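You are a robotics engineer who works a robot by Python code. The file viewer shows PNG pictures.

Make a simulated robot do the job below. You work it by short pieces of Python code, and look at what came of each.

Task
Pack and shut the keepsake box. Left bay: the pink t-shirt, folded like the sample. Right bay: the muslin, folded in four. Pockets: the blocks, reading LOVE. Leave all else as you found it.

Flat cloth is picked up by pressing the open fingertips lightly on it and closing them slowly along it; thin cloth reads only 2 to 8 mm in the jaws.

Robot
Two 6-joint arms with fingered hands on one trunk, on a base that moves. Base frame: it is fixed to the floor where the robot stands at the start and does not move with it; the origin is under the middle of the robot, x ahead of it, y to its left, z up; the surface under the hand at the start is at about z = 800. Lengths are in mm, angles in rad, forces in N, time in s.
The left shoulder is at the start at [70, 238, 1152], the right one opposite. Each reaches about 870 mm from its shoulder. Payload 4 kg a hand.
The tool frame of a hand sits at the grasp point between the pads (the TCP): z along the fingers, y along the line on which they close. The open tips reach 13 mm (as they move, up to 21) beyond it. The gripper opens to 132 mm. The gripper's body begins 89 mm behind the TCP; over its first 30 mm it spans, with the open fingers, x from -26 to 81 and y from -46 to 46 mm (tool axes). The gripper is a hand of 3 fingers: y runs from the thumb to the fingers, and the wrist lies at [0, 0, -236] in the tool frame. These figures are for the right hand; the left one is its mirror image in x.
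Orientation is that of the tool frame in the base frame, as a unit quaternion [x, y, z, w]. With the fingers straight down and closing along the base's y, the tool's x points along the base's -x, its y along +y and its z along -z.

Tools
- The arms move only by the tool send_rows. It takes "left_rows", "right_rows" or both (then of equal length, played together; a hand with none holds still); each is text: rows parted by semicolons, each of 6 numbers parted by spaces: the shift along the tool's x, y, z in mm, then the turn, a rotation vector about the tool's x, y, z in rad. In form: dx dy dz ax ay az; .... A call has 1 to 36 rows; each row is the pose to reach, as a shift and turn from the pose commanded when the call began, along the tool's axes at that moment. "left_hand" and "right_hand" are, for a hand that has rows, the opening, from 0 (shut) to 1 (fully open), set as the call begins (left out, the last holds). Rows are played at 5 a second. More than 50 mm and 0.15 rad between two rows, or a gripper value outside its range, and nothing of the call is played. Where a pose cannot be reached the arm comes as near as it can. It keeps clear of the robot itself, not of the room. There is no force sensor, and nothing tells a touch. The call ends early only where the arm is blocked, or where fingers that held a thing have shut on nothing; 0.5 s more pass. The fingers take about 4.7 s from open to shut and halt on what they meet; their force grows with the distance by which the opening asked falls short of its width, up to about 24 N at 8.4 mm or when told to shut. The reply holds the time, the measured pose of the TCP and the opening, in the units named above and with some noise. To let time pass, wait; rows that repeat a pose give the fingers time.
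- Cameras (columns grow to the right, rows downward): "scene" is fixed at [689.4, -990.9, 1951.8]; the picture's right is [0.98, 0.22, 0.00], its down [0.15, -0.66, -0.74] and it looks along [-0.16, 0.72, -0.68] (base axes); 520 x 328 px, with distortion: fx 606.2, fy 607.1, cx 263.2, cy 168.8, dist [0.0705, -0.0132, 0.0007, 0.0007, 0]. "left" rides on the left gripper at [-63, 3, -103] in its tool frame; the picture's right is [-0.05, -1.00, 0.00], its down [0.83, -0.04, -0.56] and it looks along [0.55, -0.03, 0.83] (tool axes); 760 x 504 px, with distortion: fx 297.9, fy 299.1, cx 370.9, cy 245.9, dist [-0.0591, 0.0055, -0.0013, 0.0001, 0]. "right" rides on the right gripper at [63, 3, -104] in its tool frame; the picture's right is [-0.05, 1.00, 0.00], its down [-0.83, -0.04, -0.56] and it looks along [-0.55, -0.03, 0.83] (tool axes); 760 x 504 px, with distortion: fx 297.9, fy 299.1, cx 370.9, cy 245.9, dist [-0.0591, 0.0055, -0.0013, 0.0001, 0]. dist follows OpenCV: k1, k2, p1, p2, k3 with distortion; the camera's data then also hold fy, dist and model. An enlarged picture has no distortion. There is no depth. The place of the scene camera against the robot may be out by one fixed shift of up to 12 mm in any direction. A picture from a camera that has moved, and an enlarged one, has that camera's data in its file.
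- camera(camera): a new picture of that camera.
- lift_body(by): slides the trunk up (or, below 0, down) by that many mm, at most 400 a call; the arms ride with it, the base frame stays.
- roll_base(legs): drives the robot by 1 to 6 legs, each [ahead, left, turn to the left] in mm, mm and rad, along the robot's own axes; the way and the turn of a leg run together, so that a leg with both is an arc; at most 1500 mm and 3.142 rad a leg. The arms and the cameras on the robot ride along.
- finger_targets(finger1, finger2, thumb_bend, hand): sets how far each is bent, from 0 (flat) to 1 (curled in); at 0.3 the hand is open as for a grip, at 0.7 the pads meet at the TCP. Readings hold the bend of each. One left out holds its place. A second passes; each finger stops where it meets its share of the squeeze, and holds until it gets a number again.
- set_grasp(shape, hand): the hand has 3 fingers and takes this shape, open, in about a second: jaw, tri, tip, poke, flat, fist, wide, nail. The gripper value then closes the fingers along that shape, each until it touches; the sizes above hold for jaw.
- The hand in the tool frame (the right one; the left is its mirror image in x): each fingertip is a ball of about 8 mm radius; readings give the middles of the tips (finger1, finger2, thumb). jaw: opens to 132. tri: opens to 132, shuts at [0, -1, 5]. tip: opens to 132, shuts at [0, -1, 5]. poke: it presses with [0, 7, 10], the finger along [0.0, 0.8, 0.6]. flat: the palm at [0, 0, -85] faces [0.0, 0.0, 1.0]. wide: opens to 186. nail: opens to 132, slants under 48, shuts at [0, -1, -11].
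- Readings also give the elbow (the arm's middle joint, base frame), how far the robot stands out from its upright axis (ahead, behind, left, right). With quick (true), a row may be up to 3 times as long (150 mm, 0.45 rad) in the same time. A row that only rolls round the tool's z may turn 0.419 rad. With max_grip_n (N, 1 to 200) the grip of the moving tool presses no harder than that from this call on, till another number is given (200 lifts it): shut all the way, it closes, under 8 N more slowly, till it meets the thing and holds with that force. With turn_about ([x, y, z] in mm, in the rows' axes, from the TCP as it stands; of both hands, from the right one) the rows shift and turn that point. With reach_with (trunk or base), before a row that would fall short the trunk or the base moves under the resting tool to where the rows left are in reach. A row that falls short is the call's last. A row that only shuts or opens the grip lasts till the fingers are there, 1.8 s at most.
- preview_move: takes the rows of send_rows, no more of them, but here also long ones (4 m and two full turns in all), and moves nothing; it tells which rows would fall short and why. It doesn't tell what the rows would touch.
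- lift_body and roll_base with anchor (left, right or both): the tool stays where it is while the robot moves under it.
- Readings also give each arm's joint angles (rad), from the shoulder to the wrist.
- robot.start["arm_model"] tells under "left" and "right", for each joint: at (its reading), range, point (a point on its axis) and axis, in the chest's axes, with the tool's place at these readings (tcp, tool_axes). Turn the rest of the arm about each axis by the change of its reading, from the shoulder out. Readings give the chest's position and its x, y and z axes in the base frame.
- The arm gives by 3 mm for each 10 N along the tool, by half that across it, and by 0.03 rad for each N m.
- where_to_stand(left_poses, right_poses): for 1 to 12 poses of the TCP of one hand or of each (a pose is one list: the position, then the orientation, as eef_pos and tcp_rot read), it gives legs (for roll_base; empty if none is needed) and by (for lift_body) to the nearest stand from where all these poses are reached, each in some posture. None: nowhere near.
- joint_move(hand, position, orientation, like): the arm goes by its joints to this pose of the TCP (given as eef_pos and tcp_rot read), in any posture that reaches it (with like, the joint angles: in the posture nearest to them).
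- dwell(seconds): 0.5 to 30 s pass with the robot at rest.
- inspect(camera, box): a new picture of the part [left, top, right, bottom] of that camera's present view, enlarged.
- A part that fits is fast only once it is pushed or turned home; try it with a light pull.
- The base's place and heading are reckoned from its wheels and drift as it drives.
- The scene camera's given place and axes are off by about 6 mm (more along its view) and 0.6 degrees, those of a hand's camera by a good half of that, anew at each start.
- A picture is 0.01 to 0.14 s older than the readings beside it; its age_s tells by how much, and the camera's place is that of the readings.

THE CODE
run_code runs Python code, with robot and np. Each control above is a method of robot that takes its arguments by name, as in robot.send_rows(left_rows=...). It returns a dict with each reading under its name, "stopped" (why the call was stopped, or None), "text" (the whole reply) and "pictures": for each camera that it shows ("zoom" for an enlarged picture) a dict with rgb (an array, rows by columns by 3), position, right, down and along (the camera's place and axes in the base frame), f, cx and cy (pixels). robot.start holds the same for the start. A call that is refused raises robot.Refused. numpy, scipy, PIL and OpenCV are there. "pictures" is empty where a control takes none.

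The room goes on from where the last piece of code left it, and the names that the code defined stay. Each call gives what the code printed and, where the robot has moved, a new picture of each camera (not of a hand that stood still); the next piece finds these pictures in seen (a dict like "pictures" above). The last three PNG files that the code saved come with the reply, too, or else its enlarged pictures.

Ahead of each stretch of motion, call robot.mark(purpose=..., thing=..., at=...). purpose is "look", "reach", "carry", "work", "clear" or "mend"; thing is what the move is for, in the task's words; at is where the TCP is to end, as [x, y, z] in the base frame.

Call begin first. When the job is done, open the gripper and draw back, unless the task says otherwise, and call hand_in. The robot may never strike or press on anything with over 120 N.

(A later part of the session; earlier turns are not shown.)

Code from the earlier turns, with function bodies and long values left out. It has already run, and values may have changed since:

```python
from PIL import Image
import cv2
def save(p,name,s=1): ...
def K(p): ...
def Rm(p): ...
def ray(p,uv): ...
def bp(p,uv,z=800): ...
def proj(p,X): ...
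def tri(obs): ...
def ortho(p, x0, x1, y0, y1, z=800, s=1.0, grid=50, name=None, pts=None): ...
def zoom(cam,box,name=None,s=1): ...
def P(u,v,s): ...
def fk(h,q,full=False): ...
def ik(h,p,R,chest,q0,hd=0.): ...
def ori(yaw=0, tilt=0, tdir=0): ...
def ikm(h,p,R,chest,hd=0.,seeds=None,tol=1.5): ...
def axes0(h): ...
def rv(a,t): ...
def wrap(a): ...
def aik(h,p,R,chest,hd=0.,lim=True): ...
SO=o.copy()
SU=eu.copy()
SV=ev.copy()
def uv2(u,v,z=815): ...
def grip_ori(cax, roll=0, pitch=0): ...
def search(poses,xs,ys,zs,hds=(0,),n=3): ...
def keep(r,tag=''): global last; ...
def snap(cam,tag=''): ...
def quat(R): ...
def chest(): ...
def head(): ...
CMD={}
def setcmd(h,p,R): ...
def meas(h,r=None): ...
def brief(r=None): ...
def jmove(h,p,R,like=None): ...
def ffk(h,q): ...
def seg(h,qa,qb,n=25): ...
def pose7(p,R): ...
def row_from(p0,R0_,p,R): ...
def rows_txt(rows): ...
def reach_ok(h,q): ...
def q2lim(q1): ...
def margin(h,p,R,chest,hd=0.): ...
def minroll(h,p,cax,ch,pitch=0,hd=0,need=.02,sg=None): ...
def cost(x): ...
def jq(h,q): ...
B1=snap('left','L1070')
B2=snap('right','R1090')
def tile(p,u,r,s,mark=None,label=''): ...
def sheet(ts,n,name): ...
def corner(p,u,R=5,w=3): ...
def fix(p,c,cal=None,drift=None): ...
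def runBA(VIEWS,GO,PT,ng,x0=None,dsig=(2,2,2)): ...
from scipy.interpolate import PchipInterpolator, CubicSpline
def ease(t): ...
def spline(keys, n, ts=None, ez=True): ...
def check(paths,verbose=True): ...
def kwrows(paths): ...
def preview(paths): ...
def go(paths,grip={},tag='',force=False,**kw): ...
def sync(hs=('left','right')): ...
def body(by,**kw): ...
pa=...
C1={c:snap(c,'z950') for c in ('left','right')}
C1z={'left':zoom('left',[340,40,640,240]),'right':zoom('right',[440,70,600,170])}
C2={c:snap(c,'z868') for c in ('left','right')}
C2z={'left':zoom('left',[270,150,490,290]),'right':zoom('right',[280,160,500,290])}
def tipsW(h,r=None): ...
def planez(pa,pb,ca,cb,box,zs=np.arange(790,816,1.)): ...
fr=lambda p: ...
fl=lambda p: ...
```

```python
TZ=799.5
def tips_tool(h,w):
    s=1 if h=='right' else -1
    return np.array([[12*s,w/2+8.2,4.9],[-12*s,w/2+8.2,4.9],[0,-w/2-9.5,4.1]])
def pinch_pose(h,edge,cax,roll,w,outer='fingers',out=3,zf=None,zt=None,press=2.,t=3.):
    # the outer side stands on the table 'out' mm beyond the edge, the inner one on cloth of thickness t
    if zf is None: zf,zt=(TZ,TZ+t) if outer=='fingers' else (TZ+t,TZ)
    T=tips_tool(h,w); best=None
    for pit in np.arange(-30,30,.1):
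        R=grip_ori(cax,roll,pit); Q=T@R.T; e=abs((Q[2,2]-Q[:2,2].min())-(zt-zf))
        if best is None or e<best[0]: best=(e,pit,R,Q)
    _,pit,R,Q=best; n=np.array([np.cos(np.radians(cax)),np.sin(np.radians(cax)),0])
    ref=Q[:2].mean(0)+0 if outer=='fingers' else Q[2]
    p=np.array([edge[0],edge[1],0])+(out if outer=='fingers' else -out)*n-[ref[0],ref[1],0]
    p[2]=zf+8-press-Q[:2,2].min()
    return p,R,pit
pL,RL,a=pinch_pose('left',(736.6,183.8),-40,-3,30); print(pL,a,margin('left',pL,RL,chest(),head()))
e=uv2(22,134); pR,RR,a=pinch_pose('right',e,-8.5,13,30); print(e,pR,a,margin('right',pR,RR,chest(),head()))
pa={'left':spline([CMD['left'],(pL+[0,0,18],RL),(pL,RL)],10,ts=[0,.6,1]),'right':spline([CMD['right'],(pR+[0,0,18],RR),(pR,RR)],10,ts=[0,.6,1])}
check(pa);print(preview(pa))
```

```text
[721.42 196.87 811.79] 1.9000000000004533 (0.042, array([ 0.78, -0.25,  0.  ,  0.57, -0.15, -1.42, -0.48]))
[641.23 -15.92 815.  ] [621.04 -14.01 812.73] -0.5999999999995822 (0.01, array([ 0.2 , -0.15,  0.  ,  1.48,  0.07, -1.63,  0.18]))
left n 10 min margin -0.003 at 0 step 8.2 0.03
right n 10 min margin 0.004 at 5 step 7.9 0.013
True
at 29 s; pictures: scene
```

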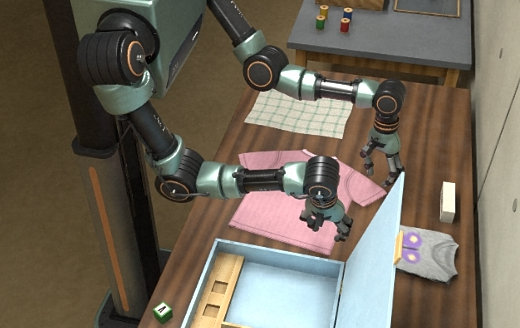

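```python
pL[2]+=1.2;pR[2]+=.7
pa={'left':spline([CMD['left'],(pL+[0,0,18],RL),(pL,RL)],10,ts=[0,.6,1]),'right':spline([CMD['right'],(pR+[0,0,18],RR),(pR,RR)],10,ts=[0,.6,1])}
robot.mark(purpose='reach',thing='pink t-shirt',at=pL.tolist())
go(pa,{'left':31,'right':31},'touch far')
for h in ('left','right'): print(h,tipsW(h),last[h+'_bend'])
zoom('left',[290,130,470,280],'a.png');zoom('right',[290,130,470,280],'b.png');
```

```text
left n 10 min margin -0.003 at 0 step 7.9 0.03
right n 10 min margin 0.004 at 5 step 7.8 0.013
t 30.9 stopped None base [129.6, 115.3, -0.002] chest [131.7, 115.4, 1341.7]
  left [723.  197.2 814.7] w 32.0 err [1.58 0.33 1.71] [  0. -10.  -4.] q [0.77, -0.255, 0.0, 0.592, -0.157, -1.424, -0.492] tips [[-12.0, 22.9, 4.2], [12.4, 22.9, 5.1], [0.6, -25.2, 4.2]]
  right [621.4 -13.3 816.5] w 31.2 err [0.36 0.71 3.07] [  1. -10.  -1.] q [0.195, -0.152, 0.0, 1.501, 0.072, -1.637, 0.18] tips [[12.0, 23.9, 4.5], [-11.8, 23.0, 4.6], [0.1, -24.5, 4.1]]
left [[732.54 173.18 810.47]
 [748.22 191.79 808.46]
 [703.95 213.85 811.12]] [0.61, 0.61, 0.6]
right [[646.95  -4.29 815.32]
 [642.73 -27.07 809.8 ]
 [597.41  -8.66 812.04]] [0.61, 0.61, 0.61]
at 31 s; pictures: scene, right, left, a.png, b.png
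```

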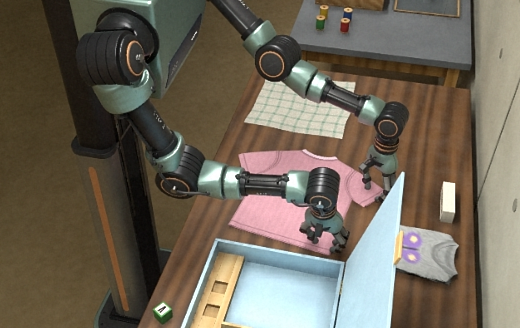

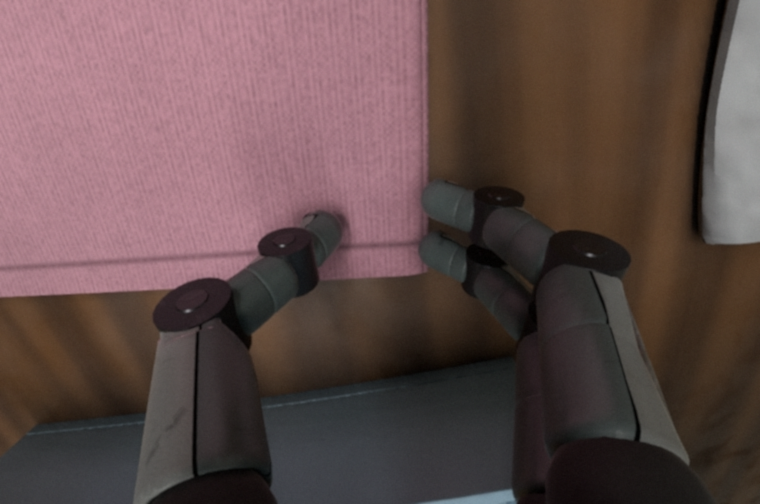

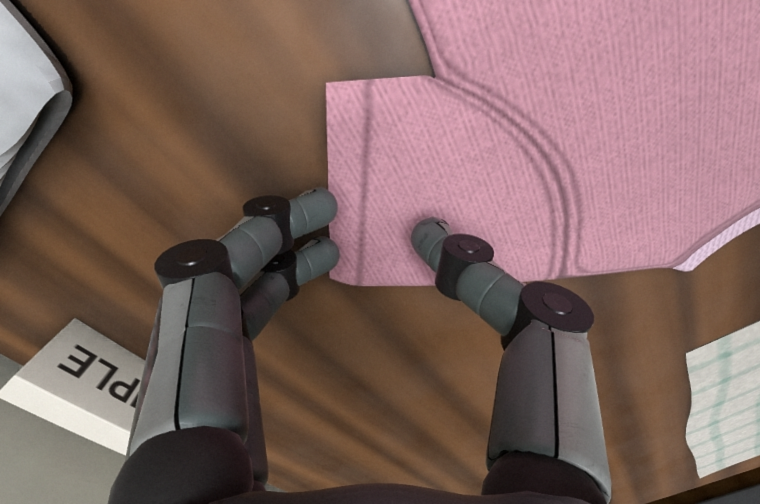

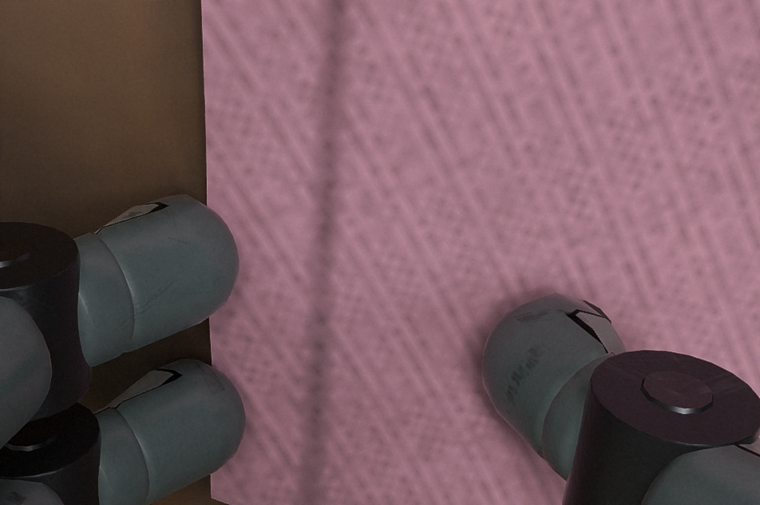

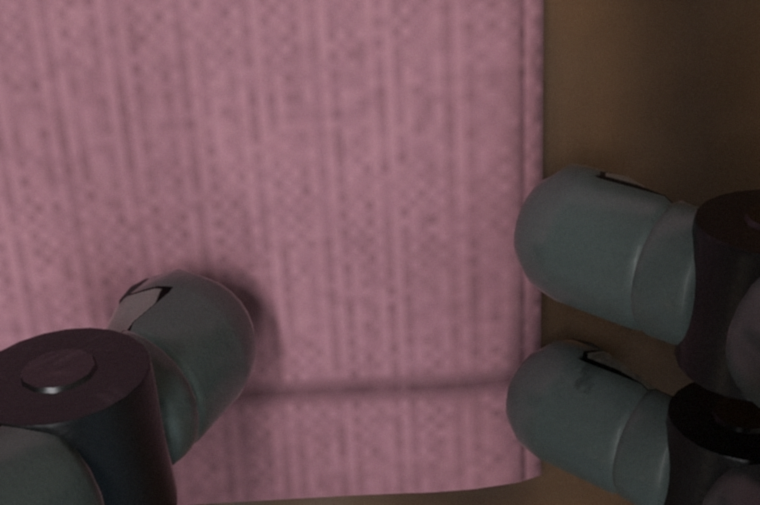

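```python
def close_path(h,shift,dz,n=6,hold=3):
    p,R=CMD[h]; y=R[:,1].copy(); y[2]=0; y/=np.linalg.norm(y)
    return [(p+y*shift*min(1,(i+1)/n)+[0,0,dz*min(1,(i+1)/2)],R) for i in range(n+hold)]
robot.mark(purpose='work',thing='pink t-shirt',at=CMD['left'][0].tolist())
go({'left':close_path('left',-14,.8),'right':close_path('right',-14,1.5)},{'left':0,'right':0},'close far',force=True)
for h in ('left','right'): print(h,tipsW(h),last[h+'_bend'])
zoom('left',[290,130,470,280],'a.png');zoom('right',[290,130,470,280],'b.png');zoom('scene',[300,150,410,260],'c.png',1.5);
```

```text
left n 9 min margin 0.025 at 5 step 2.4 0.0
right n 9 min margin -0.002 at 5 step 2.5 0.0
t 33.1 stopped None base [129.6, 115.2, -0.002] chest [131.9, 115.3, 1341.5]
  left [712.4 206.2 815.7] w 0.0 err [1.7  0.33 1.91] [ 1. -8. -4.] q [0.688, -0.251, 0.0, 0.742, -0.168, -1.494, -0.518] tips [[-12.0, 4.0, 5.8], [12.3, 4.8, 5.6], [0.1, -7.7, 3.8]]
  right [608.9 -11.2 818.8] w 0.0 err [1.71 0.74 3.87] [  0. -12.  -1.] q [0.154, -0.168, 0.0, 1.56, 0.054, -1.655, 0.175] tips [[11.9, 2.7, 6.5], [-11.2, 9.1, 7.6], [0.3, -4.4, 5.6]]
left [[707.43 194.35 810.35]
 [723.69 212.4  809.4 ]
 [706.39 211.18 812.12]] [0.71, 0.71, 0.7]
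right [[613.6    1.31 815.24]
 [616.75 -21.67 809.06]
 [604.9   -9.02 813.32]] [0.72, 0.69, 0.7]
at 34 s; pictures: scene, right, left, a.png, b.png, c.png
```

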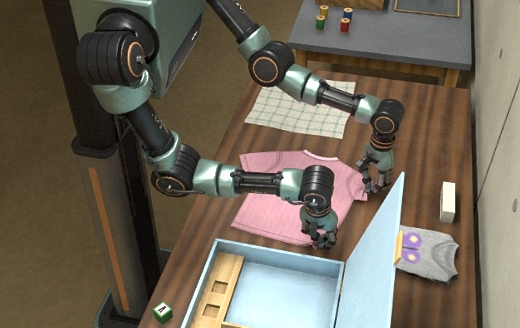

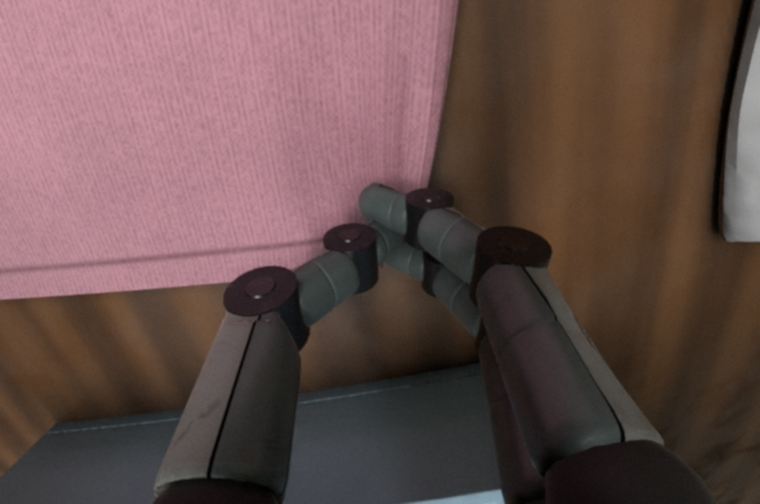

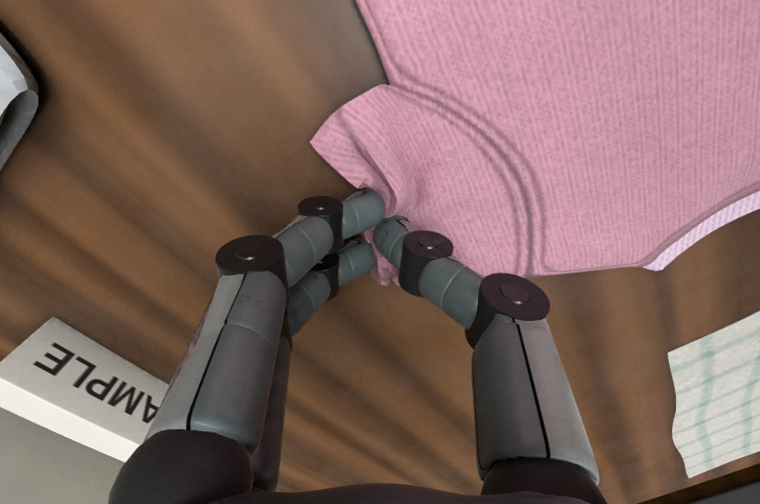

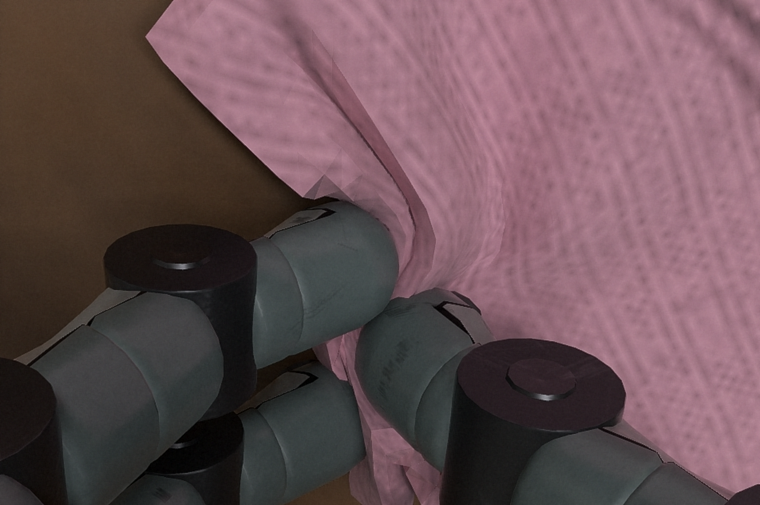

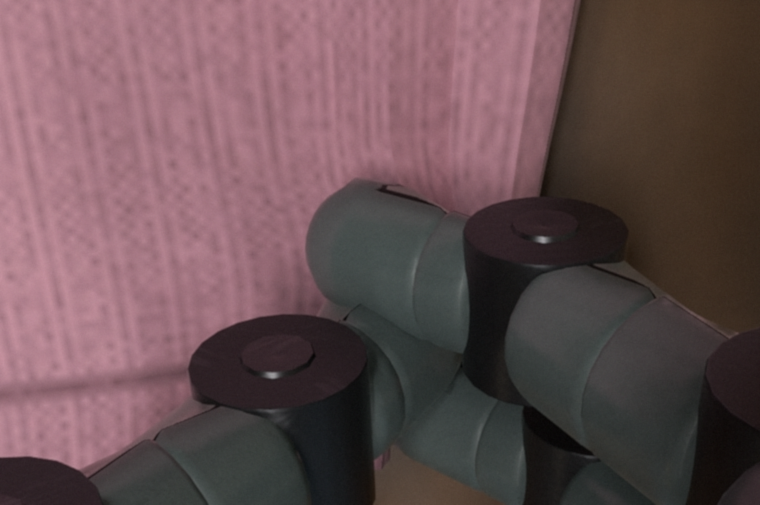

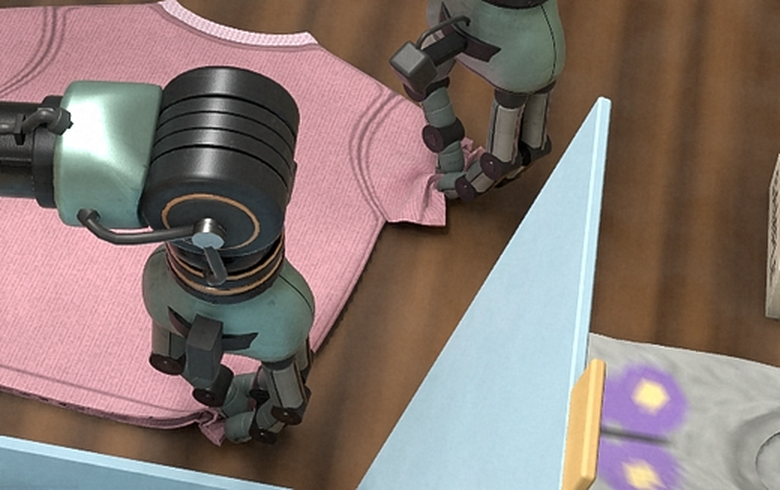

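```python
def touv(p): d=np.array(p)[:2]-SO[:2]; return np.array([d@SU[:2],d@SV[:2]])
print(touv(CMD['left'][0]),touv(CMD['right'][0]))
def arc(h,pe,hgt,ori0,ori1,n,rollmin=True,need=.022,lead=1.0):
    p0,R0_=CMD[h]; out=[]; sg=1 if h=='right' else -1; data=[]
    for i in range(1,n+1):
        s=i/n; s=.45*s+.55*ease(s); a=np.pi*s
        f=(1-np.cos(a))/2*.8+.2*s
        p=p0+(pe-p0)*f; p[2]+=hgt*np.sin(a)**.9 if s<1 else 0
        o=np.array(ori0)+(np.array(ori1)-np.array(ori0))*f
        mr=minroll(h,p,o[0],chest(),o[2],head(),need) if rollmin else 0
        data.append((p,o,max(sg*o[1],mr if mr is not None else 0)))
    r=np.array([d[2] for d in data],float)
    for _ in range(60):
        e=np.r_[sg*ori0[1],r,r[-1]]; r=np.maximum(r,(e[:-2]+e[2:])/2)
    print(h,'roll',r.round())
    return [(p,grip_ori(o[0],sg*ri,o[2])) for (p,o,_),ri in zip(data,r)]
pa={'left':arc('left',uv2(252,-12,836),66,(-40,-3,1.9),(15,-26,0),22),'right':arc('right',uv2(22,46,836),18,(-8.5,13,-.6),(-8.5,24,0),22)}
check(pa);print(preview(pa))
```

```text
[251.6  170.04] [20.91 99.75]
left roll [ 5.  6.  8.  9. 11. 12. 14. 15. 17. 18. 20. 21. 22. 23. 23. 24. 24. 25. 25. 26. 26. 26.]
right roll [16. 16. 17. 17. 17. 18. 18. 19. 19. 20. 20. 21. 21. 22. 22. 23. 23. 23. 24. 24. 24. 24.]
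left n 22 min margin 0.023 at 11 step 16.0 0.088
right n 22 min margin 0.029 at 0 step 5.1 0.052
True
at 34 s; pictures: scene
```

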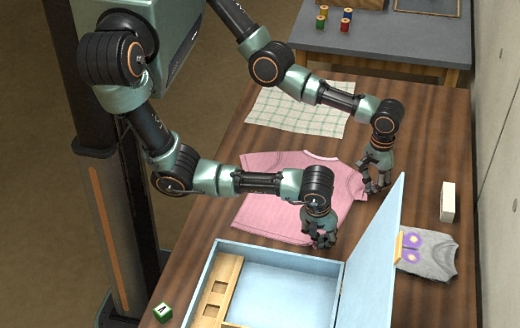

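```python
robot.mark(purpose='work',thing='pink t-shirt',at=pa['left'][-1][0].tolist())
go({h:v[:11] for h,v in pa.items()},tag='fold1 up')
zoom('scene',[215,130,405,270],'c.png',2);
```

```text
left n 11 min margin 0.03 at 10 step 16.0 0.088
right n 11 min margin 0.029 at 0 step 5.1 0.052
t 36.9 stopped None base [129.6, 115.2, -0.002] chest [132.5, 115.4, 1341.5]
  left [621.  220.  889.9] w 0.0 err [ 0.3   0.52 -0.99] [ 4. -4. -4.] q [0.323, -0.155, 0.0, 1.539, 0.202, -1.93, -0.099] tips [[-12.4, 3.4, 6.5], [12.3, 4.8, 5.6], [0.1, -7.7, 3.8]]
  right [580.5  -6.8 843.3] w 0.0 err [-0.19  0.65 -0.17] [-4.  4. -3.] q [0.068, -0.122, 0.0, 1.724, 0.222, -1.731, 0.197] tips [[12.0, -0.3, 4.6], [-11.9, 5.4, 6.2], [-0.3, -0.3, 4.9]]
at 37 s; pictures: scene, right, left, c.png
```

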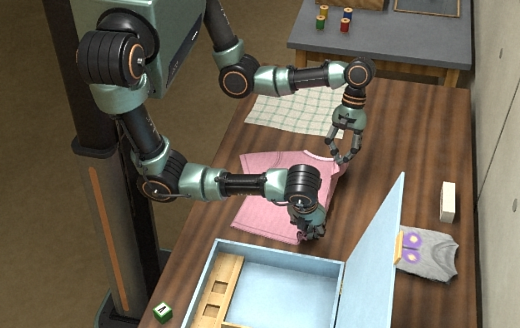

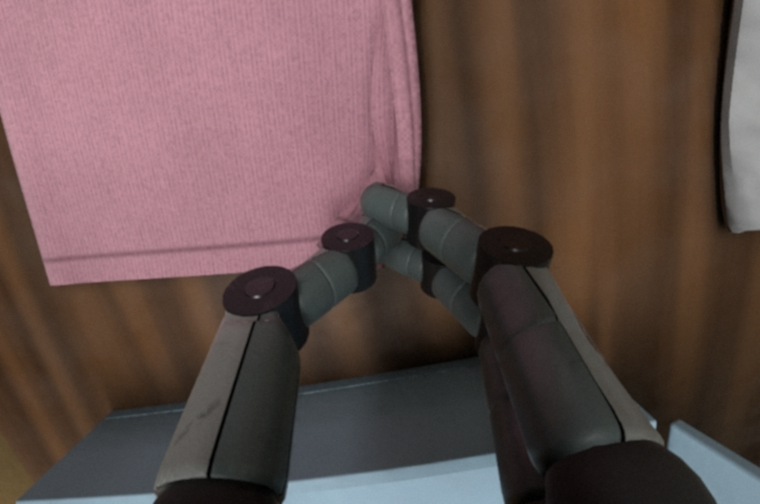

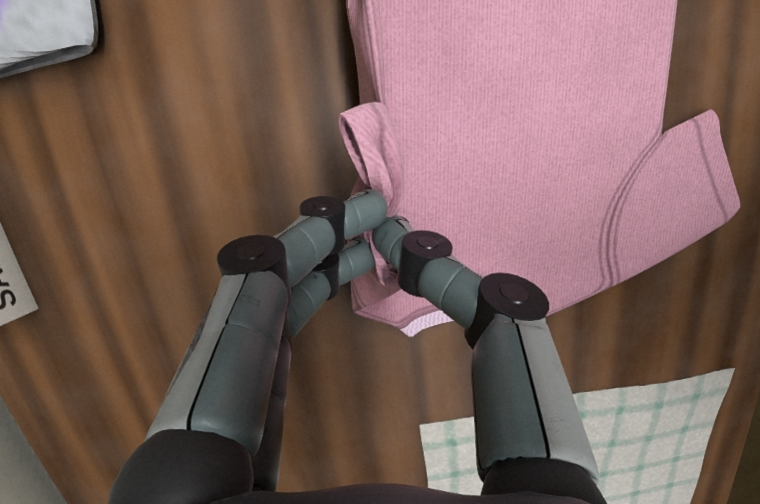

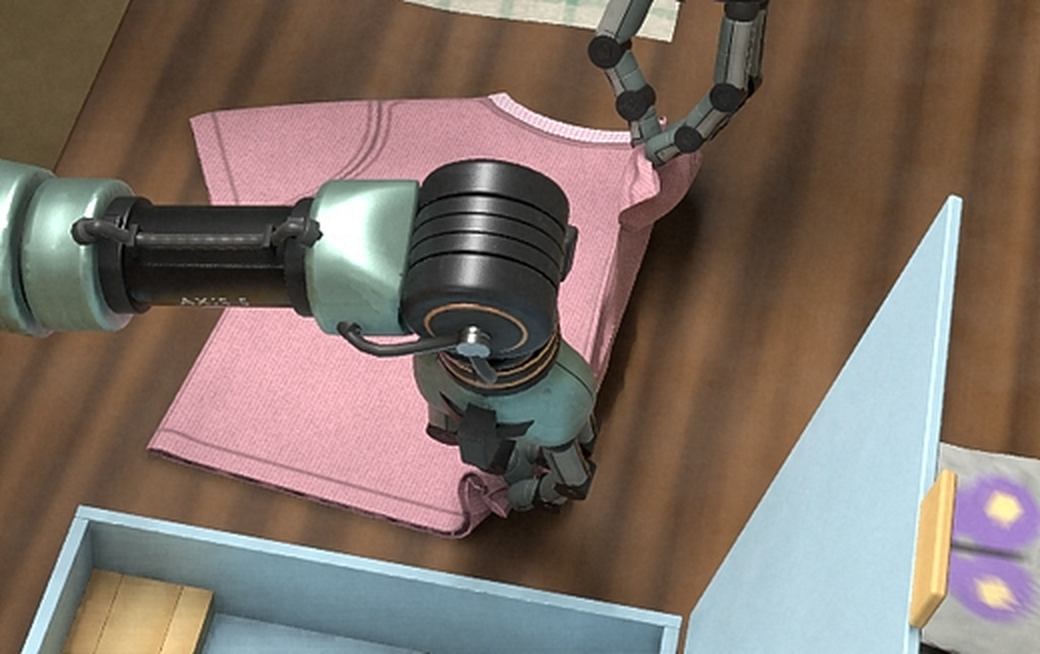

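```python
D1=zoom('scene',[270,205,340,255],'a.png',2);zoom('scene',[310,145,380,195],'b.png',2);
ortho(fix(snap('scene'),'scene'),300,720,-80,380,804,2,grid=20,name='c.png');
```

```text
at 37 s; pictures: a.png, b.png, c.png
```

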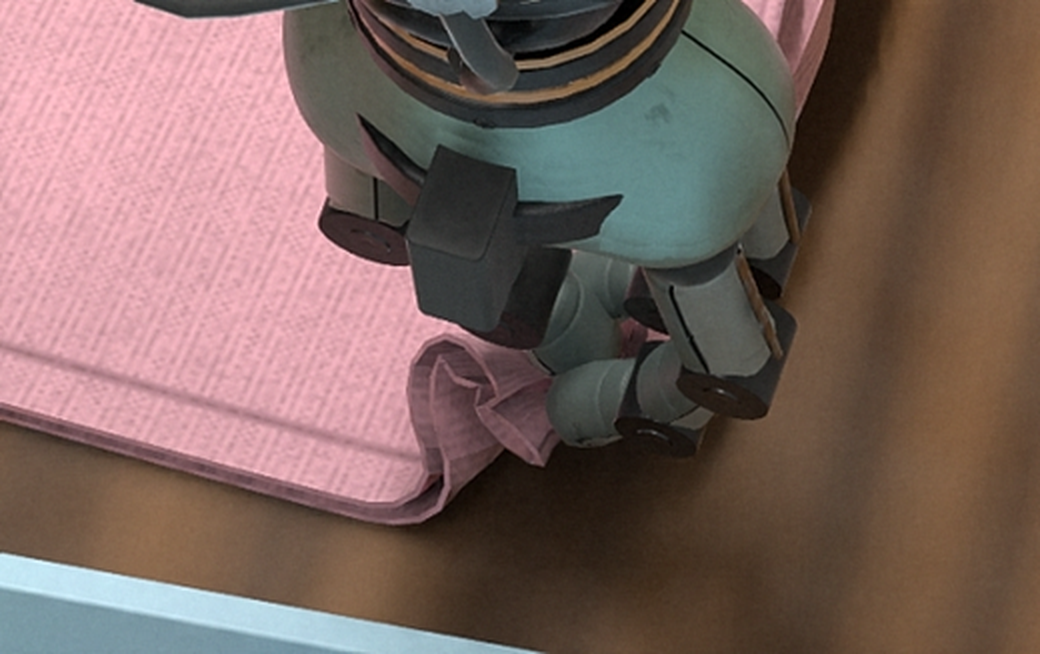

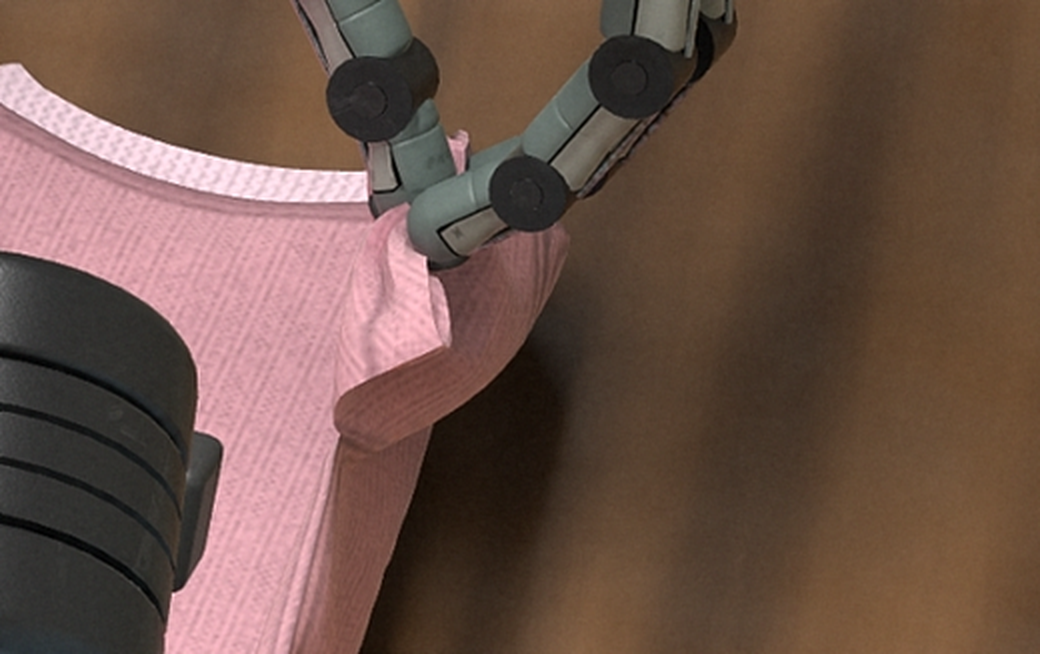

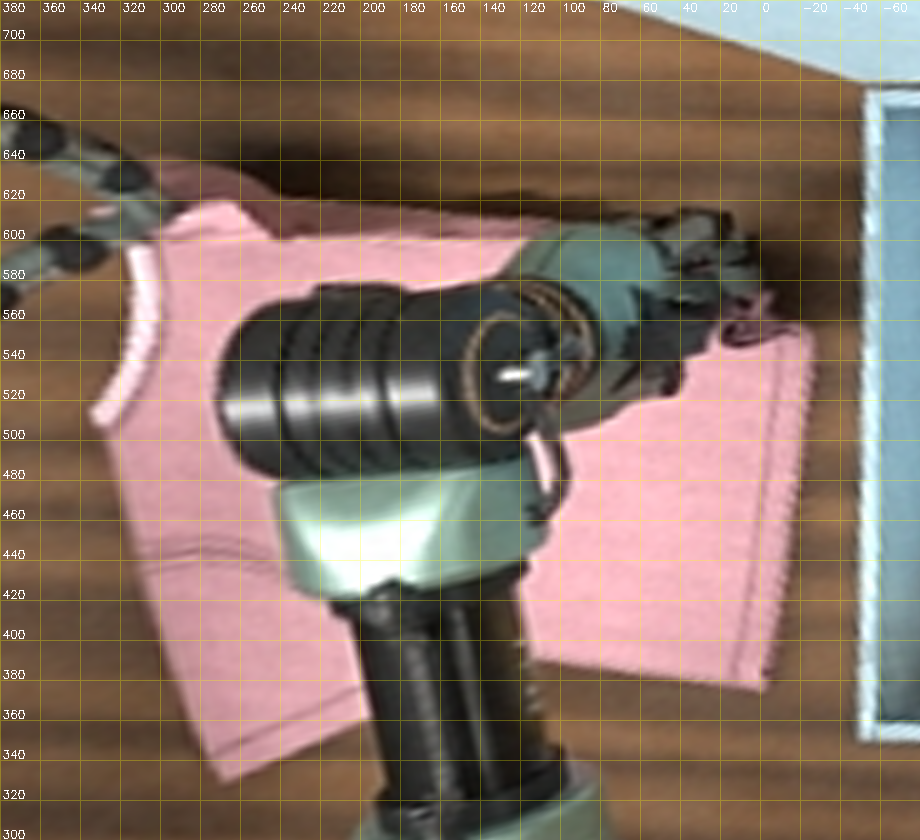

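```python
def keyed(h,keys,n,need=.022,ts=None,ez=True,o0=None):
    # keys: (p,(cax,roll,pitch)); the roll is raised where the arm needs it
    p0,R0_=CMD[h]; sg=1 if h=='right' else -1
    o0=o0 if o0 is not None else angles(R0_)
    Ps=np.array([p0]+[k[0] for k in keys],float); Os=np.array([o0]+[k[1] for k in keys],float)
    if ts is None:
        d=np.linalg.norm(np.diff(Ps,axis=0),axis=1)+2*np.linalg.norm(np.diff(Os,axis=0),axis=1)+1e-3; ts=np.r_[0,np.cumsum(d)]/d.sum()
    ts=np.array(ts,float);ts[-1]=1
    s=np.arange(1,n+1)/n
    if ez: s=.4*s+.6*ease(s)
    s=np.clip(s,0,1)
    pp=PchipInterpolator(ts,Ps)(s); oo=PchipInterpolator(ts,Os)(s); r=sg*oo[:,1]
    if need is not None:
        base=r.copy(); ex=np.zeros(n)
        for i in range(n):
            for k in range(0,40):
                if margin(h,pp[i],grip_ori(oo[i,0],sg*(base[i]+k),oo[i,2]),chest(),head())[0]>=need: ex[i]=k;break
        for _ in range(8):
            e=np.r_[0,ex,ex[-1]]; ex[:-1]=np.maximum(ex,(e[:-2]+e[2:])/2)[:-1]
        r=base+ex
        if ex.max()>0: print(h,'extra roll',ex.round())
    return [(p,grip_ori(o[0],sg*ri,o[2])) for p,o,ri in zip(pp,oo,r)]
def angles(R):
    y=R[:,1]; cax=np.degrees(np.arctan2(y[1],y[0])); pit=-np.degrees(np.arcsin(y[2]))
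    M=grip_ori(cax,0,pit).T@R
    return np.array([cax,np.degrees(np.arctan2(M[0,2],M[0,0])),pit])
print(angles(grip_ori(12,-20,7)),angles(CMD['left'][1]),angles(CMD['right'][1]))
pa={'left':keyed('left',[(uv2(247,45,903),(-4,-25,0)),(uv2(244,-5,876),(8,-26,0)),(uv2(243,-32,836),(15,-27,0))],15,ts=[0,.33,.68,1]),
    'right':keyed('right',[(uv2(20,62,864),(-8.5,21,0)),(uv2(19,38,855),(-8.5,23,0)),(uv2(18,22,835),(-8.5,24,0))],15,ts=[0,.33,.68,1])}
robot.mark(purpose='work',thing='pink t-shirt',at=pa['left'][-1][0].tolist())
go(pa,tag='fold1 down')
zoom('scene',[215,130,405,270],'c.png',2);zoom('scene',[255,205,325,255],'a.png',2);
```

```text
[ 12. -20.   7.] [-12.5  -20.     0.95] [-8.5  20.05 -0.3 ]
left n 15 min margin 0.031 at 0 step 16.2 0.058
right n 15 min margin 0.042 at 1 step 7.3 0.01
t 40.3 stopped None base [129.6, 115.2, -0.002] chest [131.7, 115.5, 1341.4]
  left [509.9 227.5 834.3] w 0.0 err [ 0.3   0.37 -1.7 ] [ 2. -2. -5.] q [-0.202, -0.094, 0.0, 1.941, 0.363, -1.616, 0.269] tips [[-12.4, 3.4, 6.5], [12.3, 4.8, 5.6], [0.1, -7.7, 3.8]]
  right [529.   -2.8 834.2] w 0.0 err [-0.86  0.57 -0.8 ] [-2.  3. -1.] q [-0.098, -0.096, 0.0, 1.859, 0.321, -1.695, 0.188] tips [[12.0, -0.3, 4.6], [-11.6, 6.1, 4.6], [-0.3, -0.3, 4.9]]
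at 40 s; pictures: scene, right, left, c.png, a.png
```

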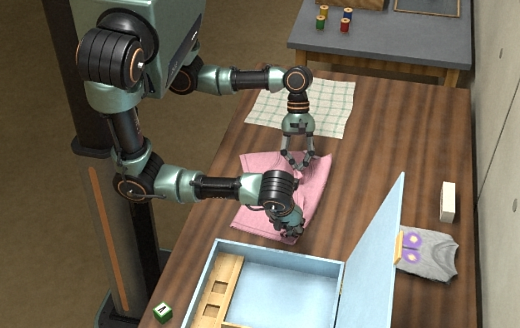

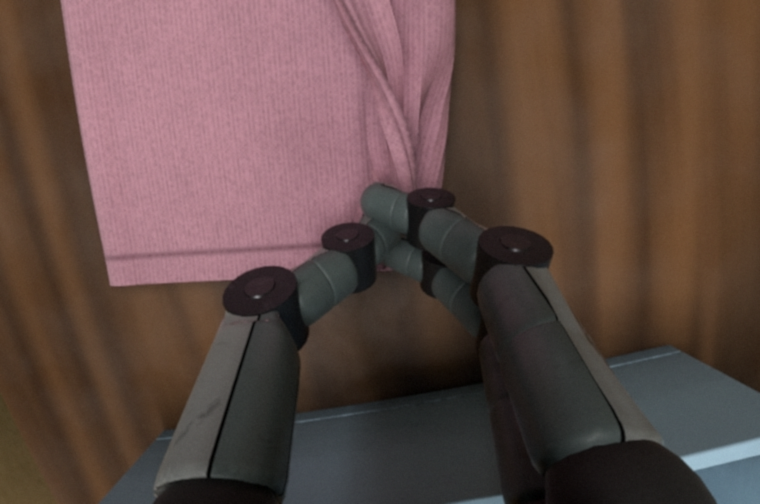

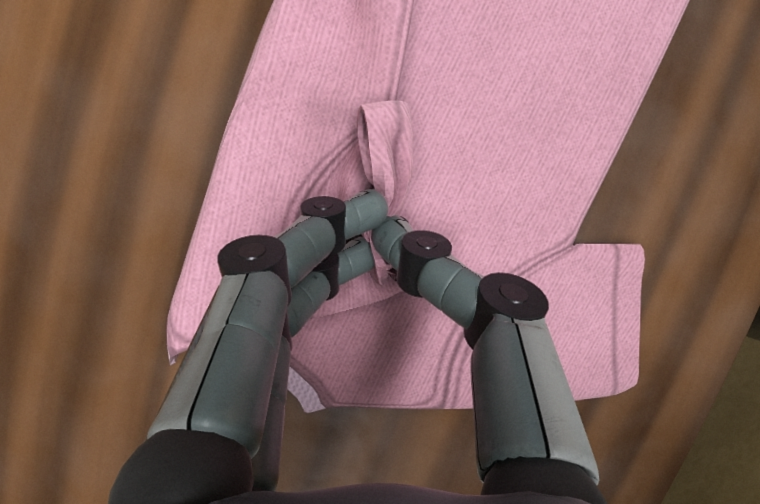

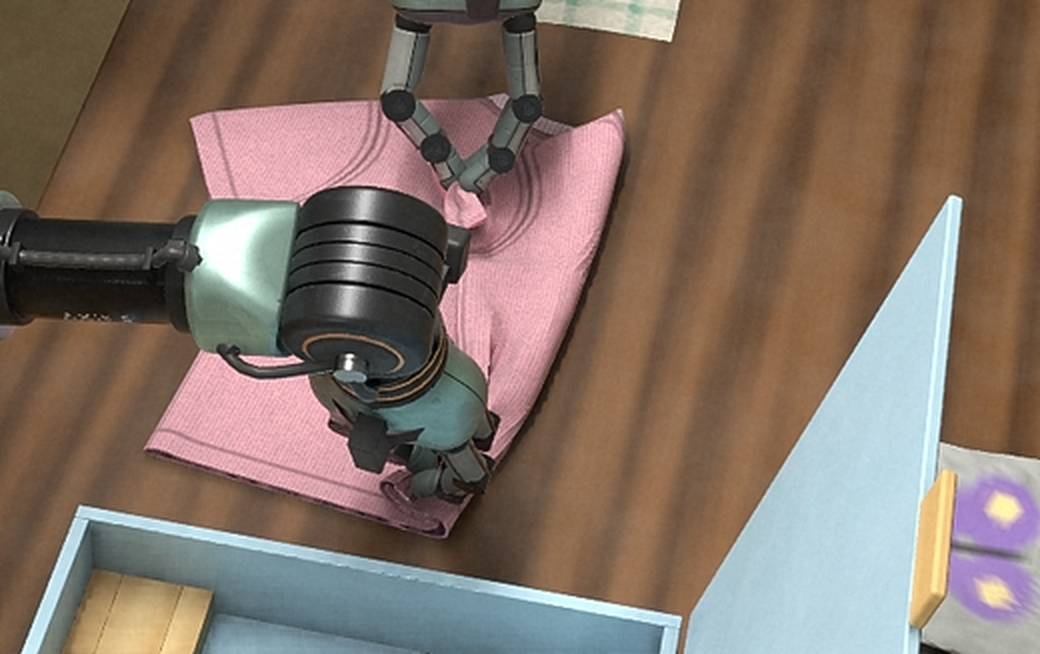

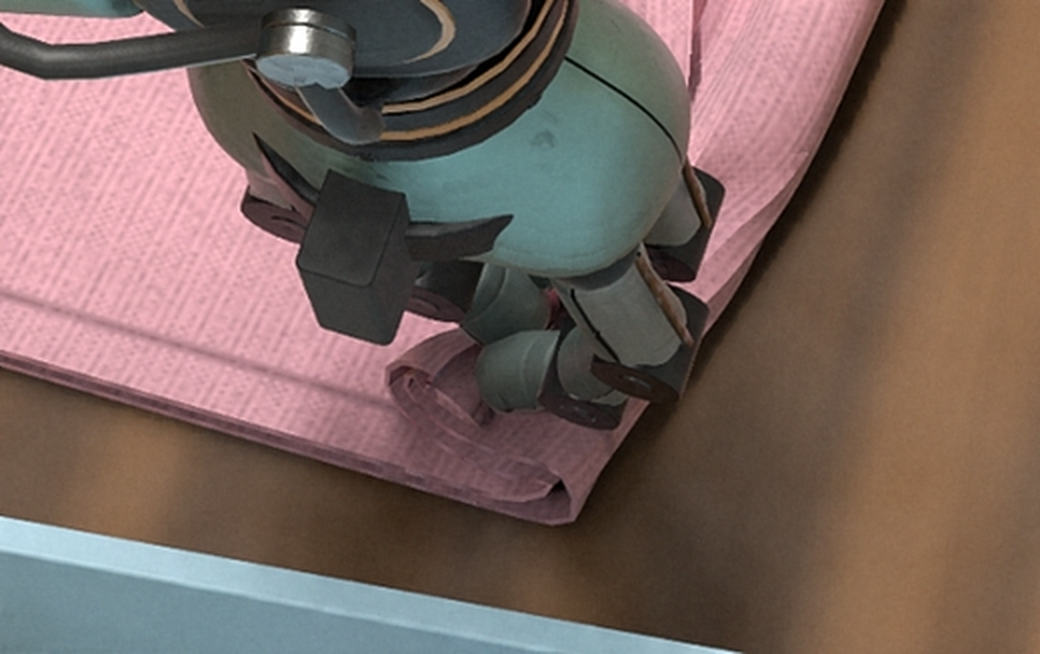

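```python
def ortho_uv(p,c,u0,u1,v0,v1,z,s=2.5,name=None,grid=20,O=None,U=None,V=None):
    O=SO if O is None else O;U=SU if U is None else U;V=SV if V is None else V
    q=fix(p,c); Wd=int((u1-u0)*s);H=int((v1-v0)*s)
    us=u1-(np.arange(Wd)+.5)/s; vs=v1-(np.arange(H)+.5)/s
    VV,UU=np.meshgrid(vs,us,indexing='ij')
    X=O[:2]+UU[...,None]*U[:2]+VV[...,None]*V[:2]
    m=proj(q,np.c_[X.reshape(-1,2),np.full(UU.size,z)]).reshape(H,Wd,2).astype(np.float32)
    im=cv2.remap(np.ascontiguousarray(p['rgb']),m[...,0],m[...,1],cv2.INTER_CUBIC); ov=im.copy()
    gv=range(int(np.ceil(v0/grid)*grid),int(v1)+1,grid);gu=range(int(np.ceil(u0/grid)*grid),int(u1)+1,grid)
    for v in gv: cv2.line(ov,(0,int((v1-v)*s)),(Wd,int((v1-v)*s)),(255,255,0),1)
    for u in gu: cv2.line(ov,(int((u1-u)*s),0),(int((u1-u)*s),H),(255,255,0),1)
    im=cv2.addWeighted(im,.75,ov,.25,0)
    for v in gv: cv2.putText(im,str(v),(2,int((v1-v)*s)-2),0,.38,(255,255,255),1)
    for u in gu: cv2.putText(im,str(u),(int((u1-u)*s)+2,11),0,.38,(255,255,255),1)
    if name: Image.fromarray(im).save(name)
    return im
SHB=[215,130,405,270]
ortho_uv(zoom('scene',SHB),'scene',-40,380,-230,130,806,name='a.png');
ortho_uv(snap('left'),'left',-40,380,-230,130,806,name='b.png');
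ortho_uv(snap('right'),'right',-40,200,-160,130,806,name='c.png');
```

```text
at 40 s; pictures: a.png, b.png, c.png
```

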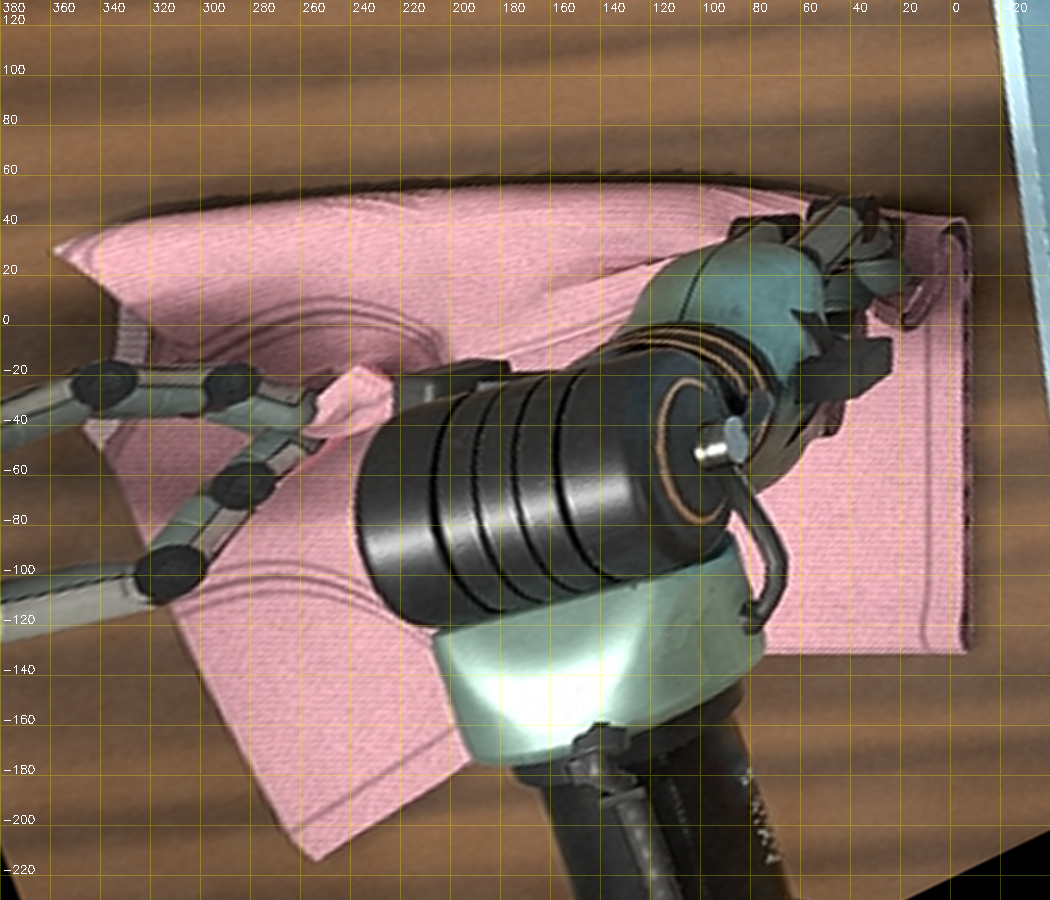

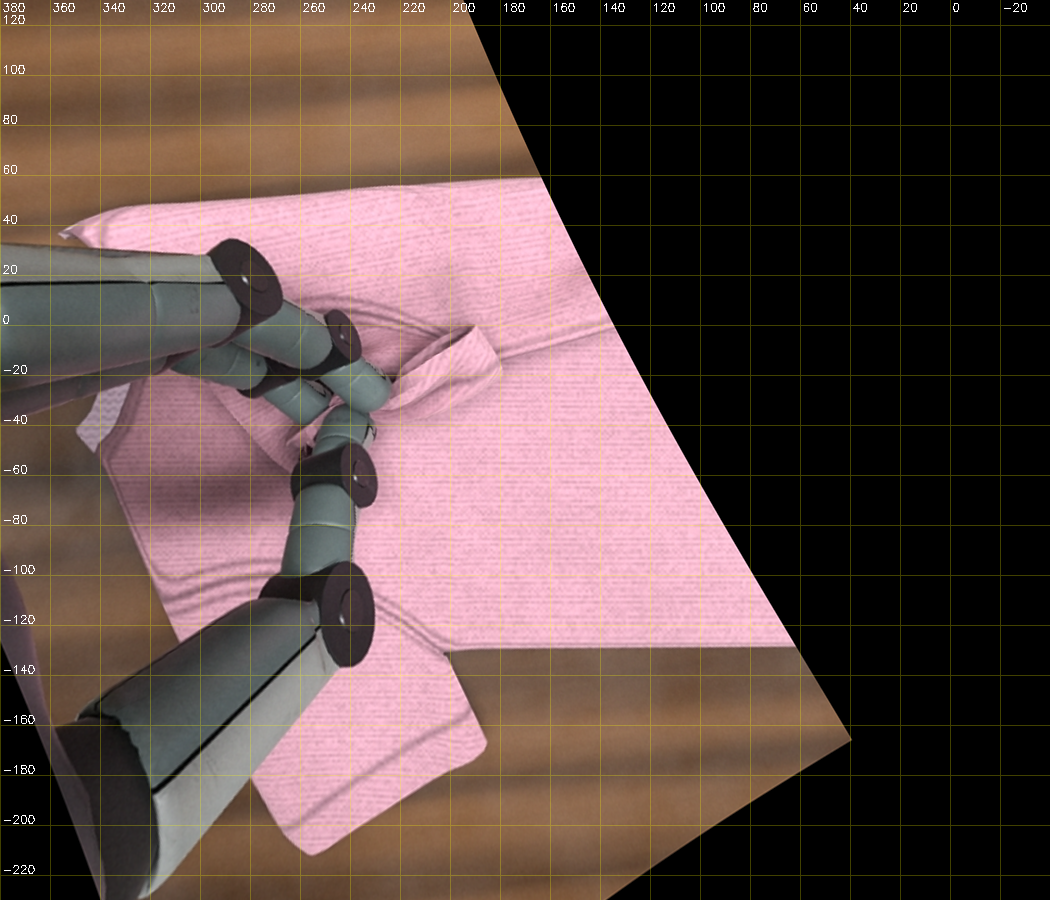

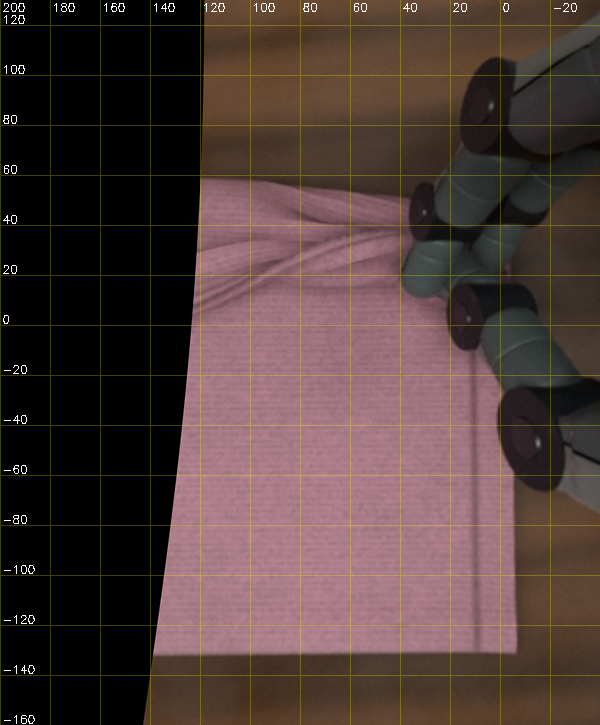

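```python
pa={'left':keyed('left',[(uv2(244,0,880),(8,-26,-8)),(uv2(246,50,908),(-4,-24,-15)),(uv2(247,88,895),(-12,-21,-18))],14,ts=[0,.33,.68,1]),
    'right':keyed('right',[(uv2(19,42,856),(-8.5,24,-10)),(uv2(20,68,862),(-8.5,24,-20)),(uv2(20,88,852),(-8.5,24,-30))],14,ts=[0,.33,.68,1])}
robot.mark(purpose='mend',thing='pink t-shirt',at=pa['left'][-1][0].tolist())
go(pa,tag='fold1 back')
zoom('scene',[262,205,332,255],'a.png',2);
ortho_uv(zoom('scene',SHB),'scene',-40,380,-150,130,804,name='b.png');
ortho_uv(snap('left'),'left',-40,380,-150,130,804,name='c.png');
```

```text
left extra roll [0. 0. 1. 1. 1. 1. 1. 1. 1. 1. 1. 1. 1. 1.]
right extra roll [0. 0. 0. 0. 0. 0. 0. 1. 1. 1. 1. 1. 1. 1.]
left n 14 min margin 0.026 at 6 step 17.3 0.07
right n 14 min margin 0.034 at 6 step 7.6 0.047
t 43.6 stopped None base [129.6, 115.2, -0.002] chest [132.1, 115.4, 1341.5]
  left [629.6 213.1 893.5] w 0.0 err [ 0.72 -0.31 -1.5 ] [ 1. -5. -1.] q [0.131, -0.136, 0.0, 1.765, 0.307, -1.665, -0.208] tips [[-12.4, 3.4, 6.5], [12.3, 4.8, 5.6], [0.1, -7.2, 4.0]]
  right [594.4 -10.  851.2] w 0.0 err [-1.03  1.12 -0.8 ] [ 3.  1. -2.] q [-0.232, -0.124, 0.0, 1.939, 0.297, -1.173, -0.072] tips [[12.0, -0.3, 4.6], [-11.6, 6.1, 4.6], [-0.3, -0.3, 4.9]]
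at 44 s; pictures: scene, right, left, a.png, b.png, c.png
```

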